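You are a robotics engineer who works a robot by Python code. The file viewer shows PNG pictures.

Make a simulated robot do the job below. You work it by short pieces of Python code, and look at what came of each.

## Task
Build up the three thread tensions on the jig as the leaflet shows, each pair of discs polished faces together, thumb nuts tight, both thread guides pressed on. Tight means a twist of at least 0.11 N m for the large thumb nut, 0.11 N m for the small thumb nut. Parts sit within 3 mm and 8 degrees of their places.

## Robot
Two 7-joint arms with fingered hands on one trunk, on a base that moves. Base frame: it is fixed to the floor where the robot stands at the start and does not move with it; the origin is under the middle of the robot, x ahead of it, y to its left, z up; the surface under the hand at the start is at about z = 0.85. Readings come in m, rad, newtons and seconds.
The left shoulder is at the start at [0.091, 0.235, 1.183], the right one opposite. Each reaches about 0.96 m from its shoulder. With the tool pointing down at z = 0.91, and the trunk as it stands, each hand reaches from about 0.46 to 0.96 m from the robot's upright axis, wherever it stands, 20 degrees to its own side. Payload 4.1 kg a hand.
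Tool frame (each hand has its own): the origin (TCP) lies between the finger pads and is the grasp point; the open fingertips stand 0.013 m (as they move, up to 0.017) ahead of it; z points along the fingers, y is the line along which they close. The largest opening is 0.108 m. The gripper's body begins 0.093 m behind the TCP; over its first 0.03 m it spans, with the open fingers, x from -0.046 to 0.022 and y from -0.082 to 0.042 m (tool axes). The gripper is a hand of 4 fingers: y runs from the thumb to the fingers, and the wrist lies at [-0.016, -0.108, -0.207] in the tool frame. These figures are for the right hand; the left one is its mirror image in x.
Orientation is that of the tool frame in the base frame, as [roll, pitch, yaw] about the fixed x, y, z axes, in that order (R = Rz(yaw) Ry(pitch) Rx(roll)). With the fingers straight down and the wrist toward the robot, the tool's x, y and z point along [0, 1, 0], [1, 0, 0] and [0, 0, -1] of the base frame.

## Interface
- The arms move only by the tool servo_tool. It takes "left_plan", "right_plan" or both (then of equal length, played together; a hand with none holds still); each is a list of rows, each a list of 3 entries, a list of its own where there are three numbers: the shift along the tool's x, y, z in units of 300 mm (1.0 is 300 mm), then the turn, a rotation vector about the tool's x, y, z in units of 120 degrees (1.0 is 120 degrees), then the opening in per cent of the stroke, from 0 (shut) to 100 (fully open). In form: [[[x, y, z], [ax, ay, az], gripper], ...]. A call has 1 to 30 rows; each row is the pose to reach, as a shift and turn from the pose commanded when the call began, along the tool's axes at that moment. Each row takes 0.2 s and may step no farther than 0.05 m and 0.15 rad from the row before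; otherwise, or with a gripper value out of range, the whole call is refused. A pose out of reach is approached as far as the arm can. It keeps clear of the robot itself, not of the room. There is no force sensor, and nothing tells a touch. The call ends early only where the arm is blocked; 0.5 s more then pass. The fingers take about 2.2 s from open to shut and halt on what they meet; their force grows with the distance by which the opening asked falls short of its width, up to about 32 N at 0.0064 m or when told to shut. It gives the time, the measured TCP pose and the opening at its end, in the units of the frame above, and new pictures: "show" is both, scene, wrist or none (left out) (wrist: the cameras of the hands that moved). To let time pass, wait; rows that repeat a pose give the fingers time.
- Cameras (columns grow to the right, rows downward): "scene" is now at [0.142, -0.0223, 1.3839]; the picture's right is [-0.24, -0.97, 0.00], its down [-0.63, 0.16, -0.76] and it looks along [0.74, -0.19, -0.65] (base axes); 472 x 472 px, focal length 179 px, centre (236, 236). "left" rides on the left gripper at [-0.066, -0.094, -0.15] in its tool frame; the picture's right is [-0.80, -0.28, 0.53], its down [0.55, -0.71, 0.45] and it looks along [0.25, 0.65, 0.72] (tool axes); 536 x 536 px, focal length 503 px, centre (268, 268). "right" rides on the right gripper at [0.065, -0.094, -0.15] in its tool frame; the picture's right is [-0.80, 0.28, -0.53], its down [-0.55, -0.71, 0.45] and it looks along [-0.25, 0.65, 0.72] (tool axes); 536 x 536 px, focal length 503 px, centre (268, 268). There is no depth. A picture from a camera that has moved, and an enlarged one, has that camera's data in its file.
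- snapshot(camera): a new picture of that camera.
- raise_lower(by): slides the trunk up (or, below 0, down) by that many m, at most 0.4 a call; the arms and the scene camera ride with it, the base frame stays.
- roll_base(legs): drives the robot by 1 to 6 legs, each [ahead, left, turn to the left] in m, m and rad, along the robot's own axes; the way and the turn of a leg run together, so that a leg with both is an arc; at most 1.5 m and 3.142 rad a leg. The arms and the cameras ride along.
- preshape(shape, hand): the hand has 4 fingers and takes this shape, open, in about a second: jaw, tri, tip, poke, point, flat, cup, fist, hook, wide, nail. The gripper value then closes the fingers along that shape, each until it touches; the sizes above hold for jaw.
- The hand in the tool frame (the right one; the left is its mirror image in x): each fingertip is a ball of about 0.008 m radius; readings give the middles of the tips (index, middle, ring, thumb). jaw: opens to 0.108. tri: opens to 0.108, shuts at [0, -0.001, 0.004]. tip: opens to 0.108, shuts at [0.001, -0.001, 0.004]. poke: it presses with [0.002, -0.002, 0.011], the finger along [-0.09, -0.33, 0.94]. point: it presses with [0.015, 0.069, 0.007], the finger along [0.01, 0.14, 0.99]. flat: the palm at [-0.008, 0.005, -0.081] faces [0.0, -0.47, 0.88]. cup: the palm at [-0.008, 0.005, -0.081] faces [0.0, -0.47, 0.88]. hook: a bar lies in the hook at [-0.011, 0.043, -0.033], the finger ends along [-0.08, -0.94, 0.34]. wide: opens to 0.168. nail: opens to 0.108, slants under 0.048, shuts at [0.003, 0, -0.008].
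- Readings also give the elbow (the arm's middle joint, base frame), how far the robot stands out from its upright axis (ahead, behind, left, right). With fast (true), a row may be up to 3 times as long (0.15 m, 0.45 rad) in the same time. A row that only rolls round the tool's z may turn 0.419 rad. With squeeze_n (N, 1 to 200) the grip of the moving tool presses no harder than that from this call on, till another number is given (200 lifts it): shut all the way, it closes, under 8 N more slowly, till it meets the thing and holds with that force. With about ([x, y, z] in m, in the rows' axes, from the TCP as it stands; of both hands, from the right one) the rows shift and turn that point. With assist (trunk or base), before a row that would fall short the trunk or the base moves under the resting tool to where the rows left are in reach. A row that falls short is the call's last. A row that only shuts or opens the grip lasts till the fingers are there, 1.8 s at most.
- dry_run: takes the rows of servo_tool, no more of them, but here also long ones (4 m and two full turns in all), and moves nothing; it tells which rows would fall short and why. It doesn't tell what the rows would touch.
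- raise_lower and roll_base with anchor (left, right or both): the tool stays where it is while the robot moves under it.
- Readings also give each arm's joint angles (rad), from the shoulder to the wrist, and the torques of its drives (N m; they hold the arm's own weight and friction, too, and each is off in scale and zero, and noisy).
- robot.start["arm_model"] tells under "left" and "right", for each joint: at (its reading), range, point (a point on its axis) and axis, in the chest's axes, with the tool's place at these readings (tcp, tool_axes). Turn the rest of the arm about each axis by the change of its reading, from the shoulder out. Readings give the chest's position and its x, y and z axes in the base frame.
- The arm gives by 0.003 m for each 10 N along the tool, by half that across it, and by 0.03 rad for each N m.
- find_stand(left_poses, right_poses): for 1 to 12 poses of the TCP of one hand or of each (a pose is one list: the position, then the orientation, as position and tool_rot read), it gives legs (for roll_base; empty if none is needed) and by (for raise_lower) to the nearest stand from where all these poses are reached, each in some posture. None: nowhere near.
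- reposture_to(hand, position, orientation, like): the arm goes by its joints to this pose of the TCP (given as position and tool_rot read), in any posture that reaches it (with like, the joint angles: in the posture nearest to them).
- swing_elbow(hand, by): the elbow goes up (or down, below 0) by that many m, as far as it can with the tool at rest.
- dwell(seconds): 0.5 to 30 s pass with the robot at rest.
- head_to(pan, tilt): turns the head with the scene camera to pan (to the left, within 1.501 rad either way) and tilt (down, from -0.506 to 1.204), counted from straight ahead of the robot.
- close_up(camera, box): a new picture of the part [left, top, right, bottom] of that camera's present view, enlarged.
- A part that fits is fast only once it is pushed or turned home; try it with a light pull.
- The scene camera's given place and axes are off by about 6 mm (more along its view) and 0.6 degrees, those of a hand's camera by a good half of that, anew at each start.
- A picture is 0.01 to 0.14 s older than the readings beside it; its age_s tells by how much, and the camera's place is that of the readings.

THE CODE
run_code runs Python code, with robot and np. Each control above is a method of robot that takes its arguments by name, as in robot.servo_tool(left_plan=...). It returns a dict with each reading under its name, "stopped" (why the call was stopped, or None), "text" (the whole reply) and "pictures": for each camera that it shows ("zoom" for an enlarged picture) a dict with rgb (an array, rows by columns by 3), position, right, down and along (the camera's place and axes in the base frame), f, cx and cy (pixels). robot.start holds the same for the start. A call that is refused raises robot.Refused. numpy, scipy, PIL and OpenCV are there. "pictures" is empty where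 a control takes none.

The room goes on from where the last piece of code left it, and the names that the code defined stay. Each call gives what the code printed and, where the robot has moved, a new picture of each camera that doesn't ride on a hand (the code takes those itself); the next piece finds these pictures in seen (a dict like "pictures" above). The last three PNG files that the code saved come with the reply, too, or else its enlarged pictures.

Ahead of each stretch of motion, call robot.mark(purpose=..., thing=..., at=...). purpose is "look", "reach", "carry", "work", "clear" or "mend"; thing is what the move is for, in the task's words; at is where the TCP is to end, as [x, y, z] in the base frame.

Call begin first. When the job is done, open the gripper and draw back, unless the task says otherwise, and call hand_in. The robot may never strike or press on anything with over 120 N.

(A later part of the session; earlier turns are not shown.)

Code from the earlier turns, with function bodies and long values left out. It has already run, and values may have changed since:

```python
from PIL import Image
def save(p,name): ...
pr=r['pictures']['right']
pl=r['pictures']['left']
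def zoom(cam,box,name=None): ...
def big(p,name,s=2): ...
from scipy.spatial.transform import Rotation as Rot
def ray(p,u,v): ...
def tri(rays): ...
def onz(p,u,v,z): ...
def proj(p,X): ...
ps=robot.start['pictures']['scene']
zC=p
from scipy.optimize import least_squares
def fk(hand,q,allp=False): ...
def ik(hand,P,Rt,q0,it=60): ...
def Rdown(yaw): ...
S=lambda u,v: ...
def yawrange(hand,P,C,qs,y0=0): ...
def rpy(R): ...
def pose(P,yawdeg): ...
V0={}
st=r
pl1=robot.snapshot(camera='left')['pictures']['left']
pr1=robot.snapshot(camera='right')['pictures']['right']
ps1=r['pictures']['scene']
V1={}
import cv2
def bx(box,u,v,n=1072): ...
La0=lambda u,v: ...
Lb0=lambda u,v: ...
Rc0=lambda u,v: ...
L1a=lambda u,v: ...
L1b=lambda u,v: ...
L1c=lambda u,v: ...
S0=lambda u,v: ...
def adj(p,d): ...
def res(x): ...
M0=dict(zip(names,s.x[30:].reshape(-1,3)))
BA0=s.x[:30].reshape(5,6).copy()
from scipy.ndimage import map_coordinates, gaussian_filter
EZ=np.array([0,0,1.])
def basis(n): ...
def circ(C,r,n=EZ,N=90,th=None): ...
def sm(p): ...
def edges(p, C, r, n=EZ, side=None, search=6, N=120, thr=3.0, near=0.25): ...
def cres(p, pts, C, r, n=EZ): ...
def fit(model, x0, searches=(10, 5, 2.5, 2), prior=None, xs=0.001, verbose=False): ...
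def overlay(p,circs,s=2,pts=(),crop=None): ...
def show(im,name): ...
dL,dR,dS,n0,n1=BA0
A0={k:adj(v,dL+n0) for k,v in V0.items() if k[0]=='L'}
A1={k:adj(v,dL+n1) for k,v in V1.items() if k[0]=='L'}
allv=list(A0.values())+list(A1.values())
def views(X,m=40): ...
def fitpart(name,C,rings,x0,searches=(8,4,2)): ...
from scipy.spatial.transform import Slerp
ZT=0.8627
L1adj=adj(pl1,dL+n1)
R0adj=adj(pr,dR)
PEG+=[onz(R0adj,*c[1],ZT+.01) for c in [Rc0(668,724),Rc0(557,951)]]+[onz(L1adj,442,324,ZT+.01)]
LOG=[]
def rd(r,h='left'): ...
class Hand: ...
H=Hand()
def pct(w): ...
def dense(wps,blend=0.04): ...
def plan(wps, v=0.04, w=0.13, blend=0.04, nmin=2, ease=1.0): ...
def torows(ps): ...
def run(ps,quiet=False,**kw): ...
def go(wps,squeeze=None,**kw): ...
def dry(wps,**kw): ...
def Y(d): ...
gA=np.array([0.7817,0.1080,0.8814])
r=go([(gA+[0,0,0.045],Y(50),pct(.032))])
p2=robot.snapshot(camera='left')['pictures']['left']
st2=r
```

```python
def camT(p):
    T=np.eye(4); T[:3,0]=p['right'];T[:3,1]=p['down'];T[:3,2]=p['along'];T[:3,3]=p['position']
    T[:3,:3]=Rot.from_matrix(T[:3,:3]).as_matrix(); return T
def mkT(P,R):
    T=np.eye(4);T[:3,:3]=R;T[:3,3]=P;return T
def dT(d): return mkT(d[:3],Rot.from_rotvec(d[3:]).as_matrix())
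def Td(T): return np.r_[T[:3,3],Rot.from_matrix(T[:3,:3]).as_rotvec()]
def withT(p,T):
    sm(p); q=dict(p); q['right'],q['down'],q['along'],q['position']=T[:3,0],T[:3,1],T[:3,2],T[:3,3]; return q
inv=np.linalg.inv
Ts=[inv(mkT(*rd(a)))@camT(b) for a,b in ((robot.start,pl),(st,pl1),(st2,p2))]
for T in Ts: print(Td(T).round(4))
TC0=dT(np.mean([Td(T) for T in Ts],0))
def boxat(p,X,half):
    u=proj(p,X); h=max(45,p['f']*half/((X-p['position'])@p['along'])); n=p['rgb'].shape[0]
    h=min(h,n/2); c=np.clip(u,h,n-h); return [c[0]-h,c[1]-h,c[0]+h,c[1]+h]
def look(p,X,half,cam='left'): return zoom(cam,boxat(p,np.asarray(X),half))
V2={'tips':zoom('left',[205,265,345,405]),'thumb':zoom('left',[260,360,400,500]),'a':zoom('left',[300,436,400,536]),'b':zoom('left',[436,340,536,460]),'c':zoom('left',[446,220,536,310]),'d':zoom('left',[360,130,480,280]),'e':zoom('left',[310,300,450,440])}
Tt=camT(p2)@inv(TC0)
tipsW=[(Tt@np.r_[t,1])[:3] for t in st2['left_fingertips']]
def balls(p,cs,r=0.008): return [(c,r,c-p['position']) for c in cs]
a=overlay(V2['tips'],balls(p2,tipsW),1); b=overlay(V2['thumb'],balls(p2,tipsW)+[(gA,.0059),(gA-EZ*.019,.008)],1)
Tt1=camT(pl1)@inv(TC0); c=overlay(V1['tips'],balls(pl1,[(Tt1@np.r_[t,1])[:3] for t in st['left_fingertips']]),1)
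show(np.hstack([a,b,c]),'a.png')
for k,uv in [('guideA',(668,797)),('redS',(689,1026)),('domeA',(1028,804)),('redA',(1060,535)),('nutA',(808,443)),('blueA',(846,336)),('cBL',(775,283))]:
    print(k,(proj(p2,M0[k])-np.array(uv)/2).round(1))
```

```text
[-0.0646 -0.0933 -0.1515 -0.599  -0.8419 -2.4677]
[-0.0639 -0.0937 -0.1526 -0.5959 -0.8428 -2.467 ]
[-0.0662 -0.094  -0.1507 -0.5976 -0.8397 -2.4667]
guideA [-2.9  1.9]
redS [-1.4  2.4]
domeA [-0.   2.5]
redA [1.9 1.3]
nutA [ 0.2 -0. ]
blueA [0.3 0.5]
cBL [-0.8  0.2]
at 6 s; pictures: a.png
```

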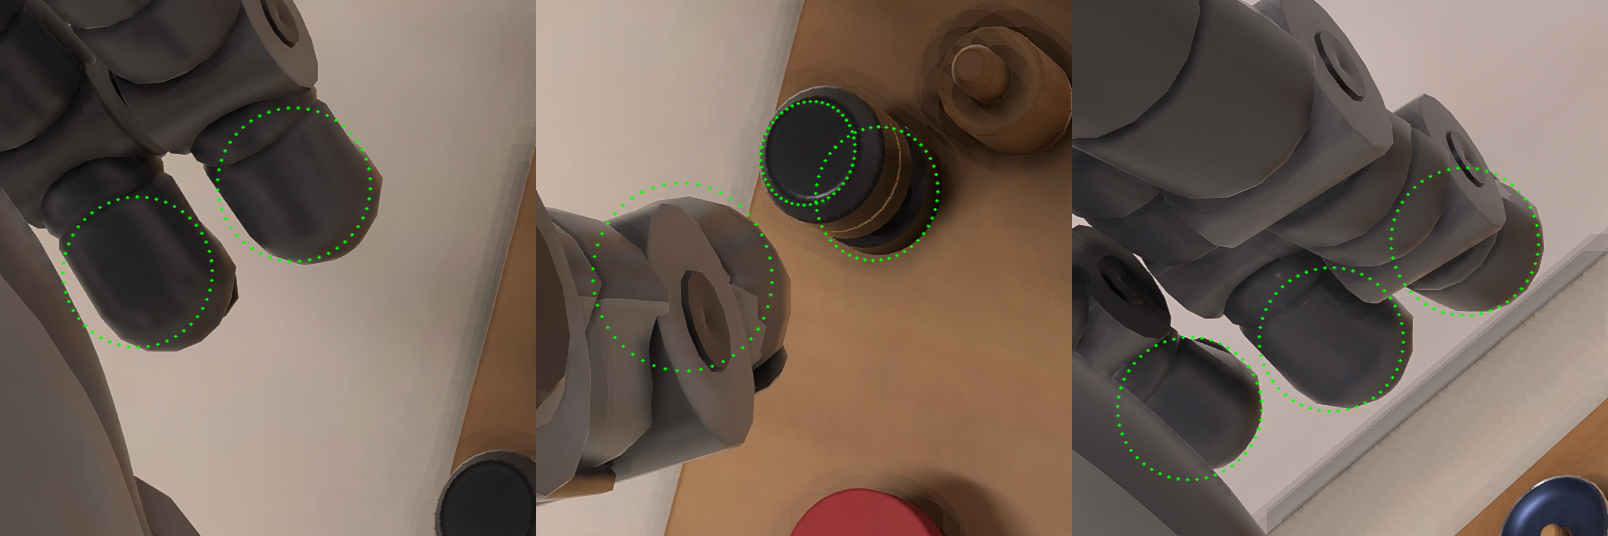

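```python
print(pl['position'],pl1['position'],pr['position'],pr1['position'])
print(Td(inv(camT(pl))@camT(pl1)).round(4),Td(inv(camT(pr))@camT(pr1)).round(4))
print(Rot.from_matrix(camT(pl1)[:3,:3]@camT(pl)[:3,:3].T).as_rotvec(),Rot.from_matrix(camT(pr1)[:3,:3]@camT(pr)[:3,:3].T).as_rotvec(),Rot.from_matrix(camT(ps1)[:3,:3]@camT(ps)[:3,:3].T).as_rotvec(), ps1['position']-ps['position'])
# ---- general bundle adjustment on rims
SZ=dict(redL=.0139,redS=.00944,redH=.00367,redT=.00366,domeL=.0158,domeH=.0036,domeT=.0036,yelH=.0036,yelL=.0139,yelS=.0094,yelT=.0052,gB=.008,gH=.019,gT=.0059)
RING={'redL':[(None,'redL',None),(None,'redH',None),('redT','redL','near')],'redS':[(None,'redS',None),(None,'redH',None),('redT','redS','near')],
'domeL':[(None,'domeH',None)],'yelL':[(None,'yelH',None),('yelT','yelL','near')],'yelS':[(None,'yelH',None),('yelT','yelS','near')],'guide':[('gH','gB','near')]}
LM={'redA':('redL',np.array([.86219,.05044,.87647])),'redB':('redL',np.array([.9376,-.0495,.8764])),'redS':('redS',np.array([.74266,.08563,.8762])),'domeA':('domeL',np.array([.80729,.04061,.87666])),
'yelA':('yelL',np.array([.88427,-.08466,.86869])),'yelS':('yelS',np.array([.7386,.0392,.8689])),'guideA':('guide',np.array([.78172,.10814,.8814]))}
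def rings(name,C=None,S=None):
    S=SZ if S is None else S; ty,C0=LM[name]; C=C0 if C is None else C
    return [(C-EZ*(S[h] if h else 0),S[r],side) for h,r,side in RING[ty]]
STOPS=[]
def addstop(pics,Tinit,names,searches=(14,7,3,2),Trep=None,Tcmd=None,Tread=None):
    # localize this stop on the landmarks, keep edge points
    Trep=camT(pics[0]) if Trep is None else Trep
    def model(x):
        T=Tinit@dT(x); out=[]
        for p in pics:
            q=withT(p,T)
            for n in names:
                u=proj(withT(p,Tinit),LM[n][1])
                if (u>10).all() and (u<526).all(): out+=[(q,C,r,EZ,side) for C,r,side in rings(n)]
        return out
    x,info=fit(model,np.zeros(6),searches,prior=lambda y:y/np.array([.003]*3+[.004]*3))
    T=Tinit@dT(x); ob=[]
    for p in pics:
        q=withT(p,T)
        for n in names:
            u=proj(q,LM[n][1])
            if (u>10).all() and (u<526).all():
                for j,(C,r,side) in enumerate(rings(n)):
                    e=edges(q,C,r,EZ,side,3,N=48)
                    if len(e)>5: ob.append(({k:p[k] for k in ('f','cx','cy')},n,j,e))
    STOPS.append(dict(T=T,Trep=Trep,ob=ob,Tcmd=Tcmd,Tread=Tread)); print('stop',len(STOPS)-1,(x*1000).round(1),info)
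    return T
addstop([V0[k] for k in ('L1','L2','L3','L4')],camT(A0['L1']),list(LM),Tread=mkT(*rd(robot.start)))
addstop([V1[k] for k in ('L1','L2','L3','L4')],camT(A1['L1']),list(LM),Tread=mkT(*rd(st)))
addstop([V2[k] for k in ('a','b','c','e')],camT(p2),list(LM),searches=(20,10,4,2),Tread=mkT(*rd(st2)),Tcmd=mkT(H.P,H.R))
def setT(k,T): return dict(k,right=T[:3,0],down=T[:3,1],along=T[:3,2],position=T[:3,3])
DM=np.zeros(6)
def BA(sp=.0006,sr=.0012,ties=(('redA','redB'),('redA','redS'),('yelA','yelS')),stops=None):
    global DM
    SS=STOPS if stops is None else stops
    used=sorted({o[1] for s in SS for o in s['ob']}); sk=sorted({k for n in used for h,r,_ in RING[LM[n][0]] for k in (h,r) if k}); ns=len(SS)
    def un(x):
        return x[:6],x[6:6+6*ns].reshape(ns,6),dict(zip(used,x[6+6*ns:6+6*ns+3*len(used)].reshape(-1,3))),dict(SZ,**dict(zip(sk,x[6+6*ns+3*len(used):])))
    def f(x):
        dm,ds,X,S=un(x); r=[]
        for s,d in zip(SS,ds):
            T=s['T']@dT(d)
            for k,n,j,e in s['ob']:
                C,rad,_=rings(n,X[n],S)[j]; a=cres(setT(k,T),e,C,rad)/0.6; r.append(np.sign(a)*np.sqrt(np.log1p(a*a))*0.5)
            r.append(Td(inv(s['Trep']@inv(TC0))@T@inv(TC0@dT(dm)))/np.array([sp]*3+[sr]*3))
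        r.append(dm/np.array([.003]*3+[.005]*3))
        r.append([(X[a][2]-X[b][2])/1e-4 for a,b in ties if a in X and b in X])
        r.append([(S[k]-SZ[k])/1e-3 for k in sk])
        return np.concatenate(r)
    x0=np.r_[DM,np.zeros(6*ns),np.concatenate([LM[n][1] for n in used]),[SZ[k] for k in sk]]
    o=least_squares(f,x0,x_scale=1e-3,max_nfev=25); dm,ds,X,S=un(o.x); DM=dm.copy()
    cov=np.linalg.inv(o.jac.T@o.jac); print('mount',(dm*1000).round(2),'+-',(np.sqrt(np.diag(cov))[:6]*1000).round(1))
    for s,d in zip(SS,ds):
        s['T']=s['T']@dT(d); Tt=s['T']@inv(TC0@dT(dm))
        def dv(A): return None if A is None else np.r_[(Tt[:3,3]-A[:3,3])*1000,Rot.from_matrix(Tt[:3,:3]@A[:3,:3].T).as_rotvec()*1000].round(1)
        print(' seen-rep',dv(s['Trep']@inv(TC0)),'seen-read',dv(s['Tread']),'seen-cmd',dv(s['Tcmd']))
    for n in used: LM[n]=(LM[n][0],X[n].copy()); print(' ',n,(X[n]*1000).round(2))
    SZ.update(S); print({k:round(S[k]*1000,2) for k in sk})
BA()
```

```text
[0.5328 0.1233 1.2563] [ 0.623  -0.0273  1.2563] [ 0.41   -0.1985  1.2739] [ 0.5    -0.3493  1.2739]
[ 0.0947 -0.1463  0.0208  0.0009  0.0006  0.0014] [ 0.1459  0.0192  0.0958  0.0007 -0.0004  0.0016]
[ 2.21014263e-04 -3.27514821e-05 -1.75916707e-03] [ 0.00148037 -0.00069651 -0.00061122] [-0.00037359 -0.00027799  0.00018899] [ 0.0903 -0.151   0.    ]
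stop 0 [ 1.8  0.3  0.5  1.3 -3.3  0.8] [(63, 65), (66, 77), (20, 20), (115, 120), (119, 120), (50, 51), (45, 51), (104, 120), (105, 120), (43, 50), (113, 120), (110, 120), (50, 51), (116, 120)]
stop 1 [ 0.2  0.5 -0.3  1.3 -0.7 -0.4] [(118, 120), (103, 120), (50, 51), (120, 120), (117, 120), (120, 120), (45, 46), (120, 120), (110, 120), (40, 42), (49, 50), (117, 120), (105, 120), (44, 50), (120, 120), (17, 51), (120, 120)]
stop 2 [ 0.5  0.5 -2.1  2.3 -5.5  3.1] [(92, 98), (120, 120), (17, 38), (86, 120), (64, 64), (75, 75), (12, 21), (47, 50)]
mount [-0.81 -1.94  1.46  0.08 -4.34  3.4 ] +- [1.9 1.7 2.3 2.2 2.3 2.8]
 seen-rep [-0.   0.1 -0.1  0.3  0.4 -0.8] seen-read [ 0.4  0.6 -0.1  0.8 -0.2  0.4] seen-cmd None
 seen-rep [ 0.1 -0.2 -0.  -0.3 -0.   0.4] seen-read [ 0.2  0.5  1.  -1.6 -0.7 -0.2] seen-cmd None
 seen-rep [-0.   0.1  0.1  0.6  0.   0.4] seen-read [ 0.6 -1.1 -0.9  0.   1.3 -0.2] seen-cmd [-0.9  0.2  1.7 -7.6  2.5  1.4]
  domeA [809.59  44.48 874.03]
  guideA [783.7  112.43 878.93]
  redA [864.88  54.45 873.87]
  redB [940.24 -46.12 873.88]
  redS [744.41  89.75 873.9 ]
  yelA [888.59 -81.85 863.35]
  yelS [741.09  43.48 863.35]
{'domeH': np.float64(3.66), 'gB': np.float64(8.03), 'gH': np.float64(19.0), 'redH': np.float64(3.69), 'redL': np.float64(14.01), 'redS': np.float64(9.5), 'redT': np.float64(3.79), 'yelH': np.float64(3.66), 'yelL': np.float64(13.95), 'yelS': np.float64(9.47), 'yelT': np.float64(4.89)}
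at 6 s; pictures: none, as the robot has not moved
```

```python
for s in STOPS: s['ob']=[o for o in s['ob'] if not o[1].startswith('yel')]
EXTRA=[lambda dm:(lambda q:(q[:2]/q[2]*0.19-np.array([0.0008,0.03*0.19/0.19+0.0]))/0.0009)((inv(dT(dm))@np.array([0,0.03,0.19,1]))[:3])]
def BA(sp=.0002,sr=.0011,ties=(('redA','redB'),('redA','redS')),stops=None,pr_=True):
    global DM
    SS=STOPS if stops is None else stops
    used=sorted({o[1] for s in SS for o in s['ob']}); sk=sorted({k for n in used for h,r,_ in RING[LM[n][0]] for k in (h,r) if k}); ns=len(SS)
    def un(x):
        return x[:6],x[6:6+6*ns].reshape(ns,6),dict(zip(used,x[6+6*ns:6+6*ns+3*len(used)].reshape(-1,3))),dict(SZ,**dict(zip(sk,x[6+6*ns+3*len(used):])))
    def f(x):
        dm,ds,X,S=un(x); r=[]
        for s,d in zip(SS,ds):
            T=s['T']@dT(d)
            for k,n,j,e in s['ob']:
                C,rad,_=rings(n,X[n],S)[j]; a=cres(setT(k,T),e,C,rad)/0.6; r.append(np.sign(a)*np.sqrt(np.log1p(a*a))*0.5)
            r.append(Td(inv(s['Trep']@dT(dm))@T)/np.array([sp]*3+[sr]*3))
        r.append(dm/np.array([.003]*3+[.005]*3))
        for g in EXTRA: r.append(g(dm))
        r.append([(X[a][2]-X[b][2])/1e-4 for a,b in ties if a in X and b in X])
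        r.append([(S[k]-SZ[k])/1e-3 for k in sk])
        return np.concatenate(r)
    x0=np.r_[DM,np.zeros(6*ns),np.concatenate([LM[n][1] for n in used]),[SZ[k] for k in sk]]
    o=least_squares(f,x0,x_scale=1e-3,max_nfev=25); dm,ds,X,S=un(o.x); DM=dm.copy()
    cov=np.linalg.inv(o.jac.T@o.jac); print('mount',(dm*1000).round(2),'+-',(np.sqrt(np.diag(cov))[:6]*1000).round(1))
    for s,d in zip(SS,ds):
        s['T']=s['T']@dT(d); Tt=s['T']@inv(TC0@dT(dm))
        def dv(A,B): return None if A is None else np.r_[(B[:3,3]-A[:3,3])*1000,Rot.from_matrix(B[:3,:3]@A[:3,:3].T).as_rotvec()*1000].round(1)
        if pr_: print(' cam-rep',dv(s['Trep']@dT(dm),s['T']),'tool-read',dv(s['Tread'],Tt),'tool-cmd',dv(s['Tcmd'],Tt))
    for n in used: LM[n]=(LM[n][0],X[n].copy()); print(' ',n,(X[n]*1000).round(2))
    SZ.update(S); print({k:round(float(S[k])*1000,2) for k in sk})
BA()
Tt=STOPS[2]['T']@inv(TC0@dT(DM)); print('guide top in tool',(inv(Tt)@np.r_[LM['guideA'][1],1])[:3].round(4))
```

```text
mount [ 0.1  -0.33  3.34  0.15 -3.24  3.43] +- [0.8 0.8 1.5 1.6 1.7 2.2]
 cam-rep [ 0.   0.  -0.   0.3  0.5 -0.7] tool-read [ 0.4  0.4 -0.1  0.9 -0.1  0.4] tool-cmd None
 cam-rep [-0.  -0.1  0.  -0.8 -0.1  0.3] tool-read [ 0.1  0.6  1.  -2.  -0.7 -0.3] tool-cmd None
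 cam-rep [0.  0.1 0.  0.9 0.1 0.2] tool-read [ 0.6 -1.  -0.9  0.4  1.4 -0.3] tool-cmd [-0.9  0.3  1.7 -7.3  2.5  1.2]
  domeA [809.03  44.58 871.59]
  guideA [783.2  112.5  876.41]
  redA [864.3   54.52 871.38]
  redB [939.6  -46.05 871.4 ]
  redS [743.93  89.86 871.41]
{'domeH': 3.65, 'gB': 8.03, 'gH': 19.0, 'redH': 3.69, 'redL': 14.0, 'redS': 9.49, 'redT': 3.79}
guide top in tool [0.001  0.0052 0.0517]
at 6 s; pictures: none, as the robot has not moved
```

```python
def snap():
    p=robot.snapshot(camera='left')['pictures']['left']; return fixp(p)
def fixp(p):
    q=withT(p,camT(p)@dT(DM)); q['raw']=camT(p); return q
def toolT(p): return camT(p)@inv(TC0@dT(DM))
def lk(p,X,half):
    q=zoom('left',boxat(p,np.asarray(X),half)); raw=camT(q); q=withT(q,camT(p)); q['raw']=raw; return q
def target(Tnow,Pdes,Rdes,gain_r=1.0):
    # commanded pose that should give the true pose (Pdes,Rdes), taking the present error as lasting
    eP=Tnow[:3,3]-H.P; eR=Rot.from_matrix(Tnow[:3,:3]@H.R.T).as_rotvec()*gain_r
    return Pdes-eP, Rot.from_rotvec(-eR).as_matrix()@Rdes
def gripoff(r,sep=0.010):  # centre of a round part of radius r in the tool frame, tri grip
    d=r+0.008; return np.array([0.0006,(d-np.sqrt(d*d-sep*sep))/2-0.0003,0.0036])
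gA=LM['guideA'][1]
Pd=gA-EZ*0.0055-Y(50)@gripoff(.008)
P,R=target(Tt,Pd,Y(50))
robot.mark(purpose='reach',thing='thread guide',at=Pd.round(4).tolist())
r=go([(P+EZ*0.03,R,H.g),(P,R,H.g)],v=0.02)
p3=snap(); T3=toolT(p3); print('tool-des',((T3[:3,3]-Pd)*1000).round(1),(Rot.from_matrix(T3[:3,:3]@Y(50).T).as_rotvec()*1000).round(1))
q=lk(p3,gA-EZ*.005,0.032)
tw=lambda T,r:[(T@np.r_[t,1])[:3] for t in r['left_fingertips']]
show(overlay(q,balls(p3,tw(T3,r))+[(gA,.0059),(gA-EZ*.019,.008)],2),'a.png')
```

```text
t 7.4 rows 5 cmd [0.7837 0.1107 0.8728] err mm [-0.5 -1.7 15.7] mrad [-18.   5.  -0.] w 0.0344 tips [[-9.3, 23.1, 4.2], [10.7, 24.3, 3.6], [27.0, -7.2, -60.3], [0.9, -23.3, 2.4]]
tool-des [-1.4 -1.5 13.1] [-10.3   2.8  -1.3]
at 7 s; pictures: scene, a.png
```

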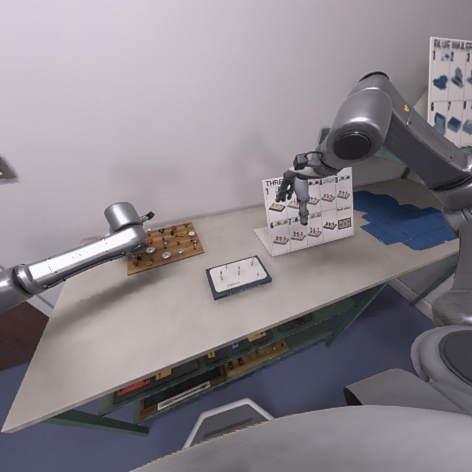

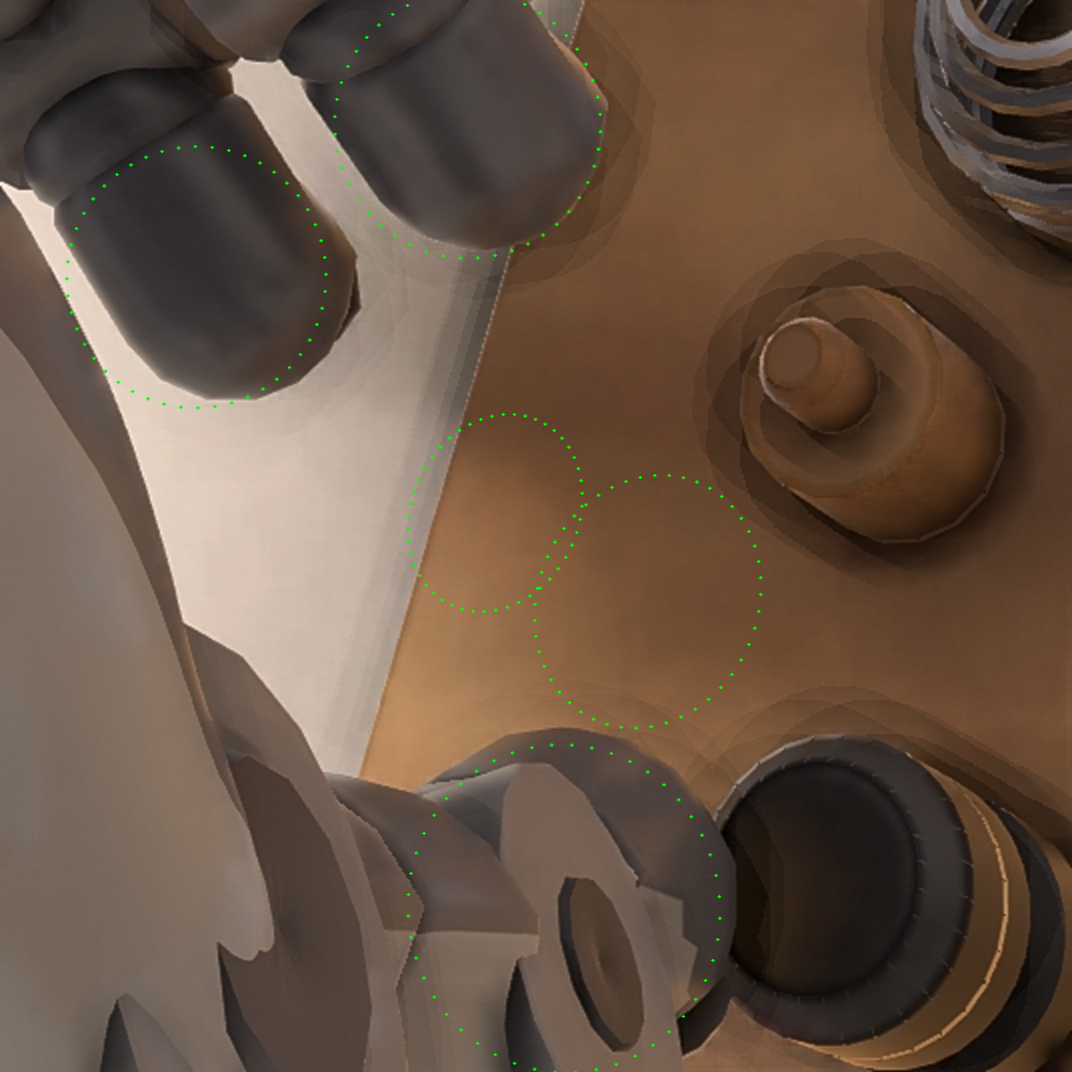

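```python
print(r['text'])
print(LOG[-2][7:],LOG[-1][7:])
p3b=snap(); print(p3b['position']-p3['position'])
im=overlay(p3b,[(C,rad) for n in LM for C,rad,_ in rings(n)],2); show(im,'a.png')
q=zoom('scene',[118,215,178,275]); big(q,'b.png')
```

```text
time_s: 7.4
left_position: [0.7832, 0.109, 0.8885]
left_tool_rot: [-3.132, 0.005, 2.442]
left_grip_width: 0.0344
left_shape: tri
left_fingertips: [[-0.0093, 0.0231, 0.0042], [0.0107, 0.0243, 0.0036], [0.027, -0.0072, -0.0603], [0.0009, -0.0233, 0.0024]]
left_joint angles: [1.021, 0.841, -1.087, 1.808, 0.686, -1.799, 1.916]
left_joint torques: [7.94, 0.73, -2.44, 0.8, 1.29, 1.57, 0.35]
left_elbow: [0.4779, 0.2998, 1.0698]
right_position: [0.5923, -0.4145, 1.1227]
right_tool_rot: [-3.141, -0.001, 1.572]
right_grip_width: 0.1081
right_shape: jaw
right_fingertips: [[0.0088, 0.0605, 0.0038], [-0.0092, 0.062, 0.0038], [-0.0272, 0.0625, 0.0005], [-0.006, -0.0613, 0.0014]]
right_joint angles: [1.042, 1.306, -0.368, 2.142, -1.81, 1.735, -2.203]
right_joint torques: [15.14, 9.17, 6.77, -1.9, 0.15, -0.52, 0.0]
right_elbow: [0.3812, -0.714, 1.1957]
left joints allow a turn about the tool's z of: [4.538, -1.222]
trunk travel left (down, up): [-0.675, 0.265]
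robot x, y, heading: [0.0924, -0.1519, 0.004]
stands out: [0.741, 0.289, 0.522, 0.645]
chest position: [0.0907, -0.1528, 1.1683]
chest axes: [[1.0, 0.0005, -0.0001], [-0.0005, 1.0, 0.0013], [0.0001, -0.0013, 1.0]]
head pan, tilt: [-0.246, 0.703]
([1.063, 0.862, -1.042, 1.861, 0.737, -1.88, 1.909], [21.5, 5.46, 8.67, 5.03, -1.2, -0.03, 0.35]) ([1.021, 0.841, -1.087, 1.808, 0.686, -1.799, 1.916], [7.94, 0.73, -2.44, 0.8, 1.29, 1.57, 0.35])
[0. 0. 0.]
at 7 s; pictures: a.png, b.png
```

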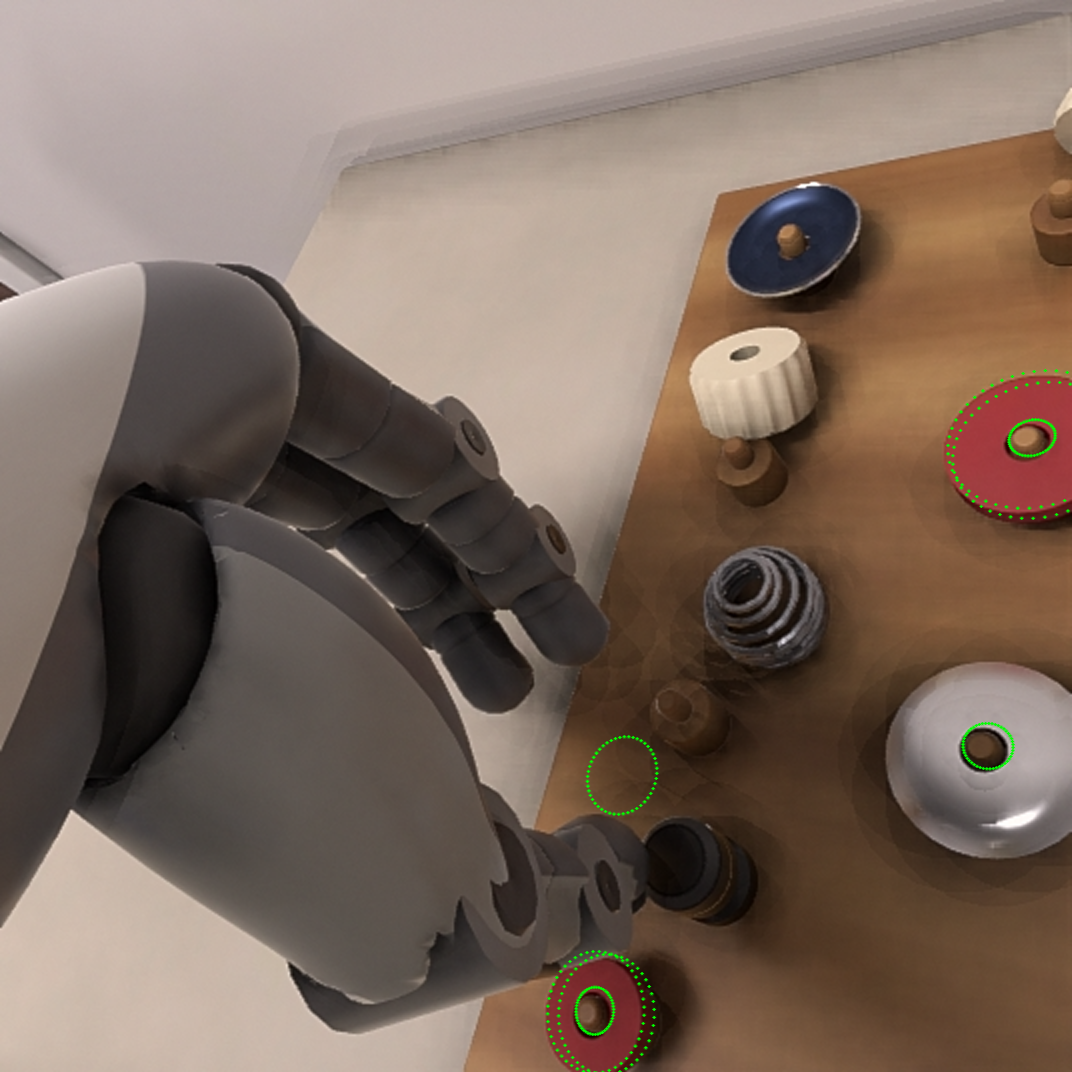

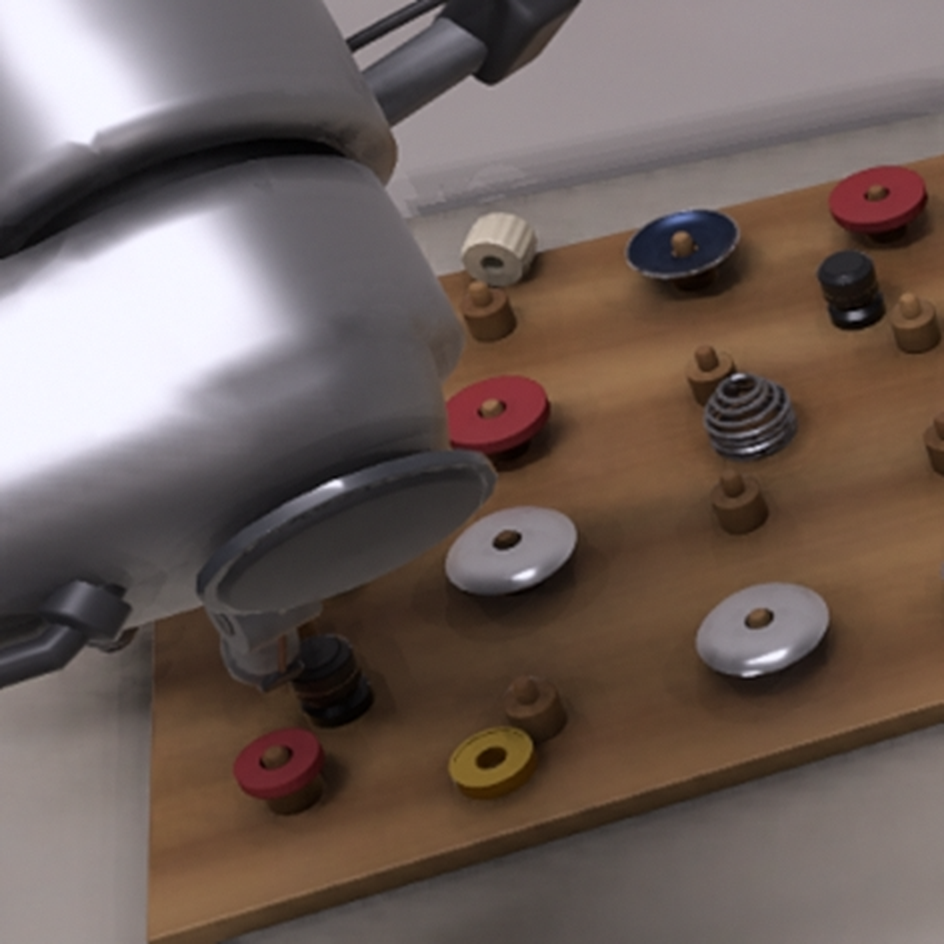

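```python
robot.mark(purpose='mend',thing='thread guide',at=[0.7837,0.1107,0.90])
r=go([(H.P+EZ*0.028,H.R,H.g)],v=0.02)
print(r['left_joint torques'])
p4=snap(); T4=toolT(p4); print('tool-cmd',((T4[:3,3]-H.P)*1000).round(1),(Rot.from_matrix(T4[:3,:3]@H.R.T).as_rotvec()*1000).round(1))
show(overlay(p4,[(C,rad) for n in LM for C,rad,_ in rings(n)],2),'a.png')
```

```text
t 8.7 rows 4 cmd [0.7837 0.1107 0.9008] err mm [0.2 0.3 2.3] mrad [-3.  2.  4.] w 0.032 tips [[-9.3, 23.1, 4.2], [10.7, 24.3, 3.6], [27.0, -7.2, -60.3], [2.1, -24.3, 2.8]]
[22.91, 4.7, 8.03, 5.02, -1.32, -0.12, 0.31]
tool-cmd [-0.2 -0.9  1.8] [-3.6  4.5  2.5]
at 9 s; pictures: scene, a.png
```

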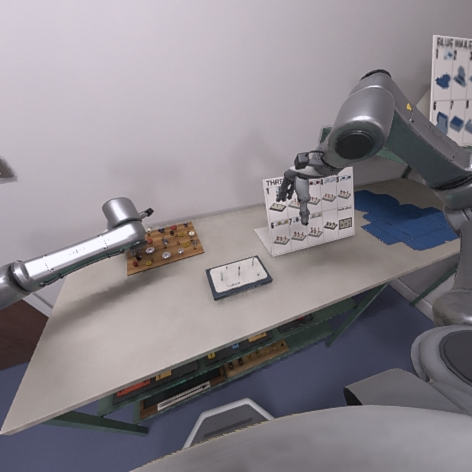

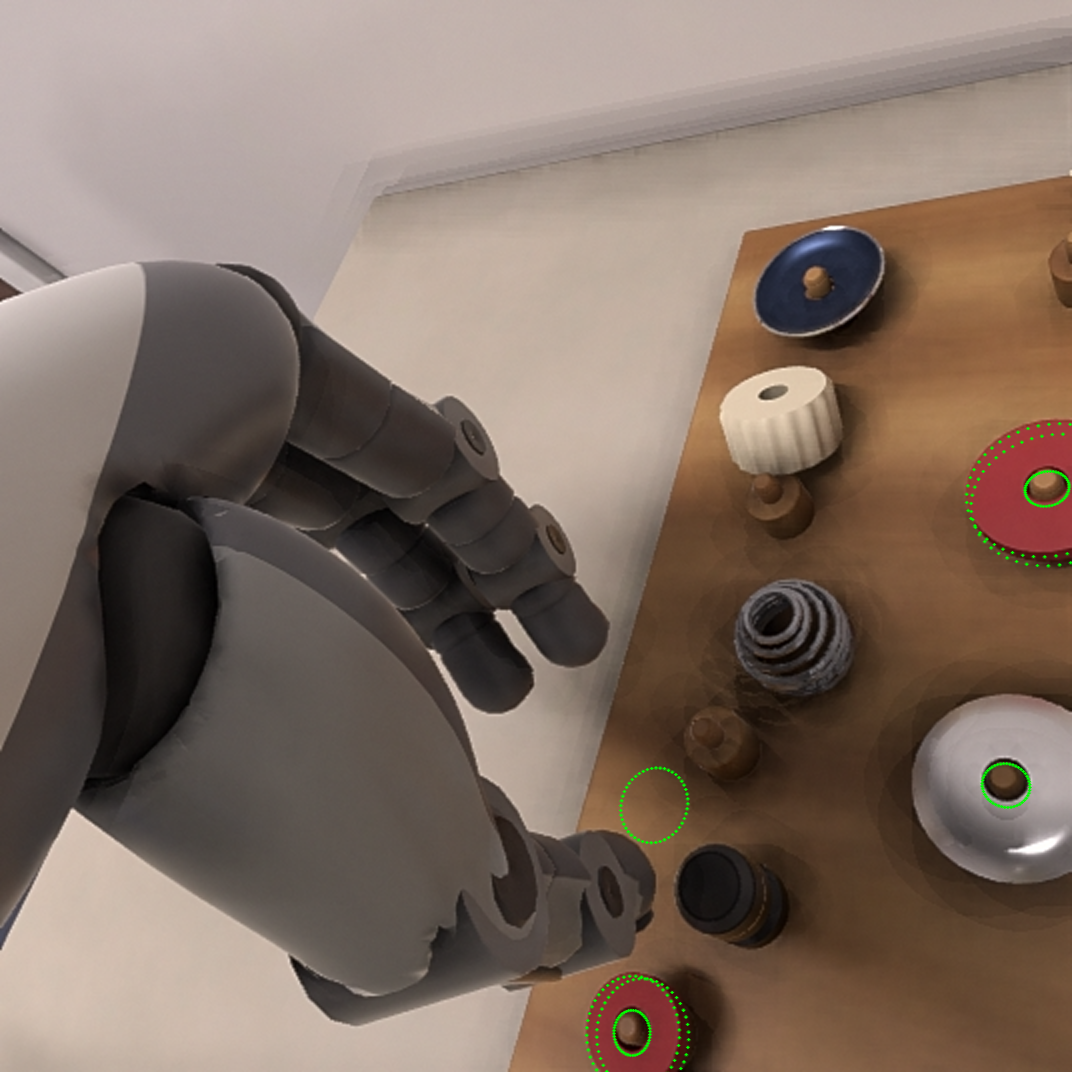

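```python
def tiles(p,names,half=0.022):
    out=[]
    for n in names:
        u=proj(p,LM[n][1])
        if (u>5).all() and (u<531).all(): out.append(lk(p,LM[n][1],half))
    return out
g0=onz(p4,710/2,884/2,gA[2]); print(g0)
del LM['guideA']
for s in STOPS: s['ob']=[o for o in s['ob'] if o[1]!='guideA']
tl=tiles(p4,['redA','redS','domeA'])
T=addstop(tl,camT(p4),['redA','redS','domeA'],Trep=p4['raw'],Tcmd=mkT(H.P,H.R),Tread=mkT(*rd(r)))
BA()
p4=withT(p4,STOPS[-1]['T']); ZT=LM['redA'][1][2]-0.0138
q=lk(p4,g0-EZ*.008,0.025)
def fitguide(q,g0,z=None):
    x,info=fit(lambda x:[(q,np.r_[x[:2],z],.0059,EZ,None),(q,np.r_[x[:2],z-.019],.008,EZ,'near'),(q,np.r_[x[:2],z-x[2]],.008,EZ,'far')],np.r_[g0[:2],.002],(14,7,3,2))
    return np.r_[x[:2],z],x[2],info
gA,ch,info=fitguide(q,g0,ZT+.019); print(gA,ch,info)
show(overlay(q,[(gA,.0059),(gA-EZ*.019,.008),(gA-EZ*ch,.008)],2),'a.png')
print('thumb at contact',tw(T3,LOG[-2] and {'left_fingertips':LOG[-2][6]})[3])
off=LM['redA'][1]-np.array([.86219,.05044,.87647]); print(off)
for P in PEG[:4]+[LM['redS'][1]-off]:
    d=P+off-gA; print(np.hypot(*d[:2]).round(4),np.degrees(np.arctan2(d[1],d[0])).round())
```

```text
[0.77361699 0.08424445 0.87641154]
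stop 3 [ 1.4  2.3 -0.6  7.9 -7.   0.9] [(67, 71), (119, 120), (18, 24), (88, 90), (118, 120), (20, 33), (119, 120)]
mount [ 0.1  -0.13  3.54  0.81 -4.13  2.71] +- [0.8 0.8 1.4 1.6 1.7 2.1]
 cam-rep [ 0.  -0.  -0.   0.3  0.8 -0.3] tool-read [ 0.3  0.5 -0.1  0.9  0.2  0.9] tool-cmd None
 cam-rep [-0.  -0.   0.  -0.6 -0.2  0.5] tool-read [ 0.1  0.7  1.  -1.8 -0.8 -0.1] tool-cmd None
 cam-rep [ 0.3  0.1  0.2  1.  -0.6  0.4] tool-read [ 0.9 -0.9 -0.6  0.5  0.7 -0.2] tool-cmd [-0.6  0.4  2.  -7.1  1.8  1.3]
 cam-rep [-0.3 -0.  -0.2 -0.   0.4 -0.8] tool-read [-0.7 -1.2 -0.8 -0.4  3.1 -2. ] tool-cmd [-0.5 -0.9  1.6 -3.6  4.9  1.7]
  domeA [809.51  45.   871.54]
  redA [864.78  54.98 871.36]
  redB [940.27 -45.55 871.38]
  redS [744.29  90.2  871.4 ]
{'domeH': 3.64, 'redH': 3.69, 'redL': 14.0, 'redS': 9.48, 'redT': 3.84}
[0.77297227 0.0843454  0.87656003] 0.002541650064392898 [(4, 68), (41, 46), (38, 50)]
thumb at contact [0.76559017 0.09219661 0.88540665]
[ 0.00258959  0.00453519 -0.00510997]
0.1478 -8.0
0.0847 17.0
0.0308 30.0
0.0523 -110.0
0.0293 168.0
at 9 s; pictures: a.png
```

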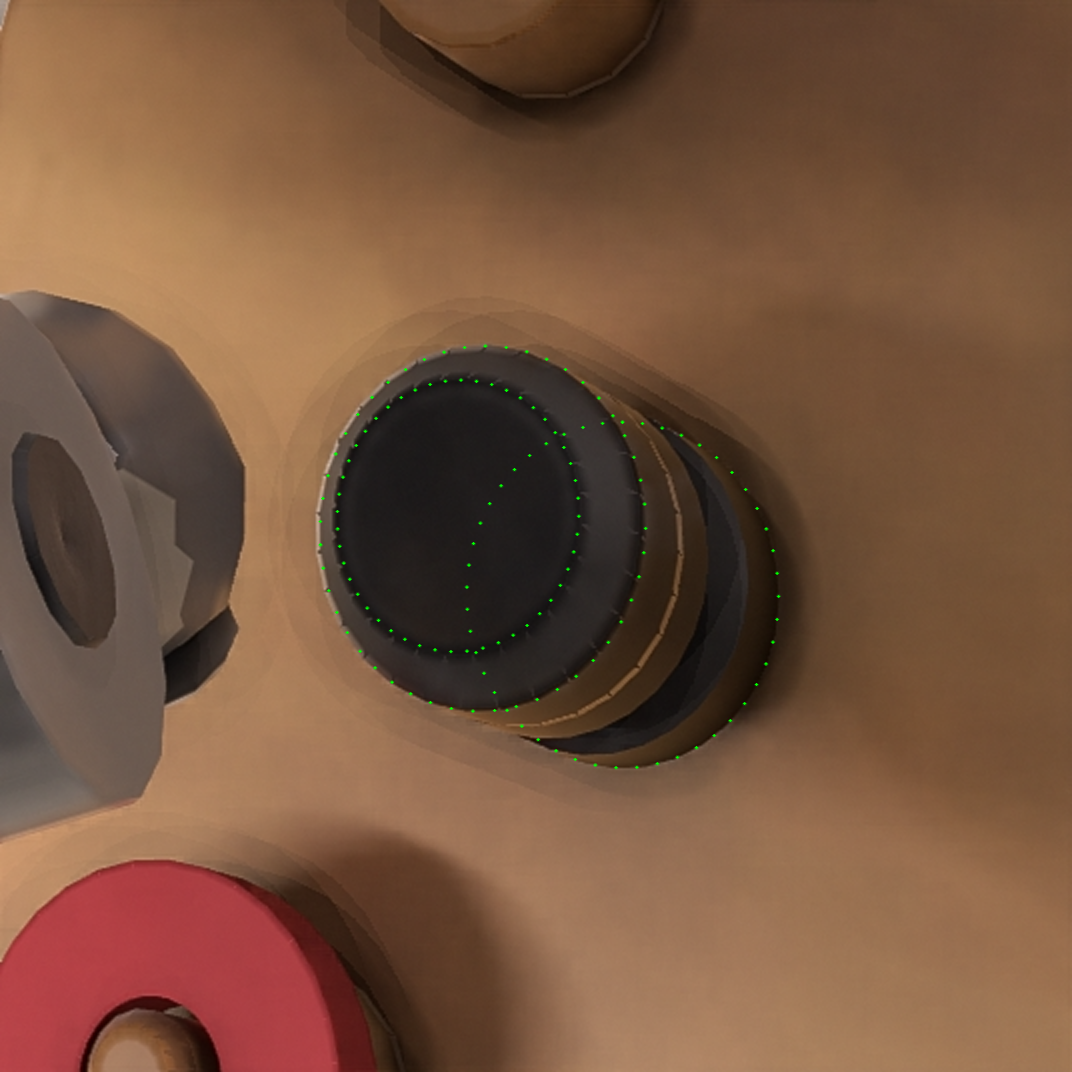

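```python
def wrench(q,dtau):
    p,R,pts,axs=fk('left',np.array(q),True); J=np.vstack([np.cross(axs,p-pts).T,axs.T])
    w=1/np.array([.6,.5,.5,.4,.12,.12,.08])
    F=np.linalg.lstsq((J.T*w[:,None])[:,:3],-np.array(dtau)*w,rcond=None)[0]
    W=np.linalg.lstsq(J.T*w[:,None],-np.array(dtau)*w,rcond=None)[0]
    return F,W
print(wrench(LOG[1][7],np.array(LOG[1][8])-(np.array(LOG[0][8])+np.array(LOG[2][8]))/2))
yaw=70
Pd=gA-EZ*0.0050-Y(yaw)@gripoff(.008)
print(dry([(Pd+EZ*.02,Y(yaw),pct(.03)),(Pd,Y(yaw),pct(.03))]))
# clearance of open fingertips to the neighbours
for yaw in (40,50,60,70):
    Pd=gA-EZ*0.0050-Y(yaw)@gripoff(.008)
    tp=[Pd+Y(yaw)@np.array(t) for t in [(-.0095,.022,.004),(.0105,.022,.004),(.001,-.022,.003)]]
    print(yaw,[[round(np.hypot(*(t-o)[:2])*1000-8-rr,1) for t in tp] for o,rr in ((PEG[2]+off,6),(LM['redS'][1],9.5))])
```

```text
(array([-11.39566309,  -1.0910859 ,  29.41667953]), array([-1.08616889e+01,  1.08484415e+00,  3.20107924e+01, -9.87961223e-01,
        6.10114415e-01, -2.42521485e-02]))
every row is in reach
left fingertips at the last pose, as now bent (base frame): [[0.788, 0.102, 0.872], [0.771, 0.109, 0.872], [0.744, 0.085, 0.936], [0.762, 0.06, 0.874]]
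40 [[np.float64(-3.1), np.float64(4.1), np.float64(40.1)], [np.float64(33.4), np.float64(23.4), np.float64(5.6)]]
50 [[np.float64(-5.6), np.float64(8.1), np.float64(39.5)], [np.float64(32.2), np.float64(20.5), np.float64(9.6)]]
60 [[np.float64(-5.9), np.float64(12.0), np.float64(38.6)], [np.float64(30.7), np.float64(17.3), np.float64(13.3)]]
70 [[np.float64(-3.8), np.float64(15.8), np.float64(37.2)], [np.float64(28.8), np.float64(13.8), np.float64(16.9)]]
at 9 s; pictures: scene
```

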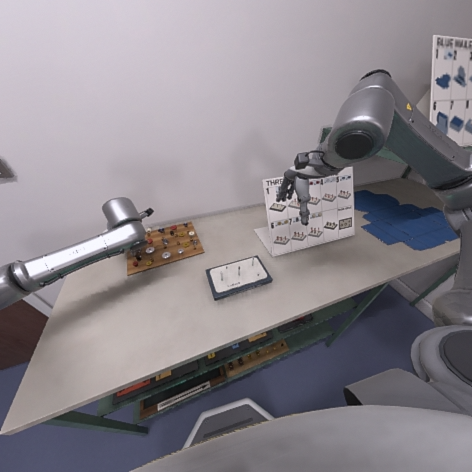

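```python
yaw=32
Pd=gA-EZ*0.004-Y(yaw)@gripoff(.008)
P,R=target(toolT(p4),Pd,Y(yaw),gain_r=0.7)
robot.mark(purpose='reach',thing='thread guide',at=Pd.round(4).tolist())
r=go([(P+EZ*0.019,R,pct(.026))],v=0.02)
def report(p,Pd,Rd):
    T=toolT(p); print('tool-des',((T[:3,3]-Pd)*1000).round(1),(Rot.from_matrix(T[:3,:3]@Rd.T).as_rotvec()*1000).round(1),'tau',H.last['left_joint torques']); return T
p5=snap(); 
tl=tiles(p5,['redA','redS','domeA'])
T=addstop(tl,camT(p5),['redA','redS','domeA'],Trep=p5['raw'],Tcmd=mkT(H.P,H.R),Tread=mkT(*rd(r)),searches=(20,10,4,2))
print('loc-rep',(Td(inv(camT(p5))@T)*1000).round(1))
T5=report(p5,Pd,Y(yaw))
q=lk(p5,gA-EZ*.002,0.034)
show(overlay(q,balls(p5,tw(T5,r))+[(gA,.0059),(gA-EZ*.019,.008)],2),'a.png')
```

```text
t 10.1 rows 5 cmd [0.7725 0.084  0.8936] err mm [-0.9  0.3  1.2] mrad [-3.  4.  2.] w 0.0234 tips [[-9.0, 20.8, 4.6], [10.0, 20.2, 3.6], [27.2, -7.2, -60.2], [0.7, -20.3, 2.7]]
stop 4 [ 0.5  0.2  1.1  0.8 -4.5  2.3] [(118, 120), (113, 120), (35, 50), (49, 57), (39, 51), (30, 33), (120, 120)]
loc-rep [ 0.5  0.2  1.1  0.8 -4.5  2.3]
tool-des [-0.3 -0.3 19.8] [ 0.4  2.3 -0.4] tau [20.89, 5.89, 8.72, 4.94, -1.26, 0.17, 0.41]
at 10 s; pictures: scene, a.png
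```

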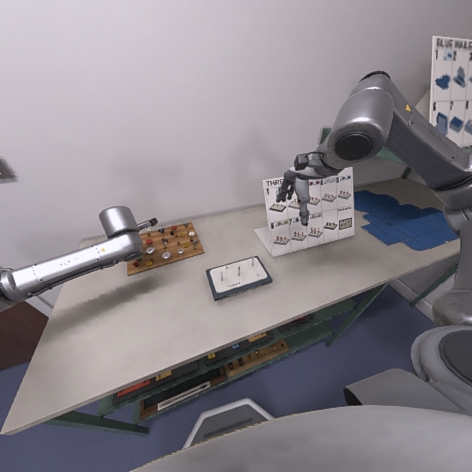

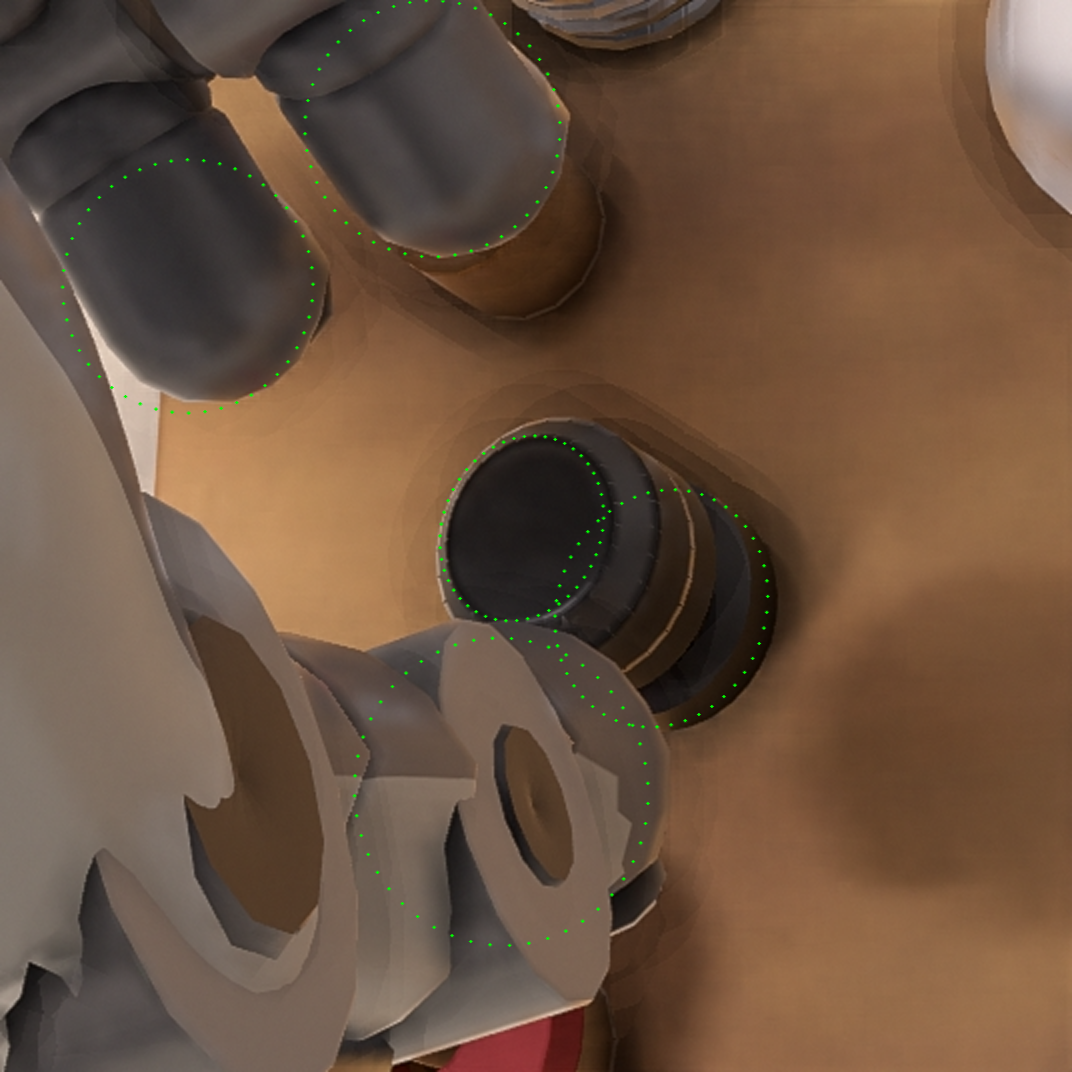

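```python
P,R=target(T5,Pd,Y(yaw),gain_r=0.9)
r=go([(P,R,H.g)],v=0.012)
p6=snap(); T6=report(p6,Pd,Y(yaw))
q6=lk(p6,gA-EZ*.005,0.030)
def grip(g,squeeze=None,quiet=False):
    k={} if squeeze is None else {'squeeze_n':squeeze}
    return run([(H.P,H.R,g)],quiet=quiet,**k)
ok=abs(T6[2,3]-Pd[2])<0.003
if ok:
    r=grip(0,squeeze=25)
    p7=snap(); T7=report(p7,Pd,Y(yaw)); q7=lk(p7,gA-EZ*.005,0.030)
    show(np.hstack([overlay(q6,balls(p6,tw(T6,{'left_fingertips':LOG[-2][6]}))+[(gA,.0059),(gA-EZ*.019,.008)],1),overlay(q7,balls(p7,tw(T7,r))+[(gA,.0059),(gA-EZ*.019,.008)],1)]),'a.png')
else: show(overlay(q6,[(gA,.0059)],2),'a.png')
```

```text
t 11.3 rows 4 cmd [0.7729 0.0842 0.8738] err mm [-1.4 -0.1  2.7] mrad [-4.  6.  3.] w 0.024 tips [[-9.0, 20.8, 4.6], [10.0, 20.2, 3.6], [25.7, -7.6, -59.2], [1.5, -21.3, 2.8]]
tool-des [-0.8  0.5 -0.2] [-1.4  3.8  2.4] tau [21.06, 4.84, 8.34, 5.21, -1.3, 0.18, 0.36]
t 12.8 rows 1 cmd [0.7729 0.0842 0.8738] err mm [-1.4 -0.2  2.8] mrad [-4.  7.  3.] w 0.0065 tips [[-9.1, 8.6, 3.9], [10.2, 11.8, 4.4], [27.8, -7.0, -65.3], [-0.4, -9.8, 2.4]]
tool-des [-0.8  0.4 -0.2] [-1.5  3.4  2.1] tau [21.69, 5.66, 8.94, 5.63, -1.2, 0.12, 0.31]
at 13 s; pictures: scene, a.png
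```

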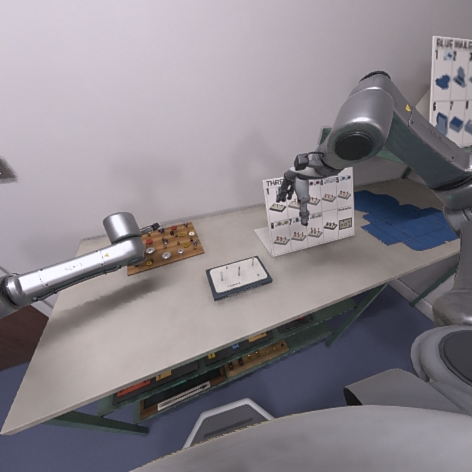

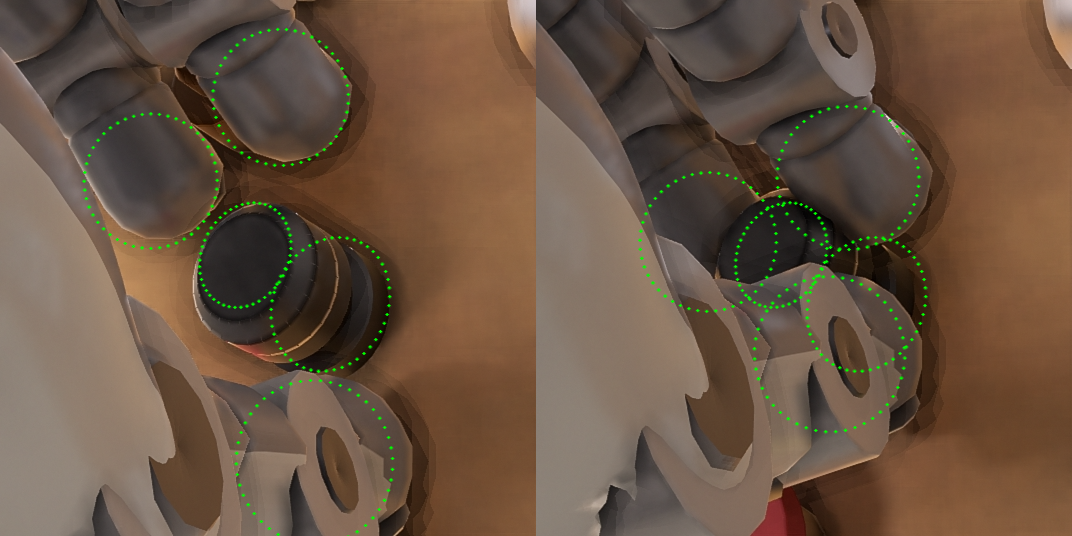

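```python
q=lk(p7,gA-EZ*.008,0.018); show(overlay(q,[(gA,.0059),(gA-EZ*.019,.008)],2),'a.png')
psn=robot.snapshot(camera='scene')['pictures']['scene']
u=proj(psn,gA); q=zoom('scene',[u[0]-20,u[1]-20,u[0]+20,u[1]+20]); big(q,'b.png')
```

```text
at 13 s; pictures: a.png, b.png
```

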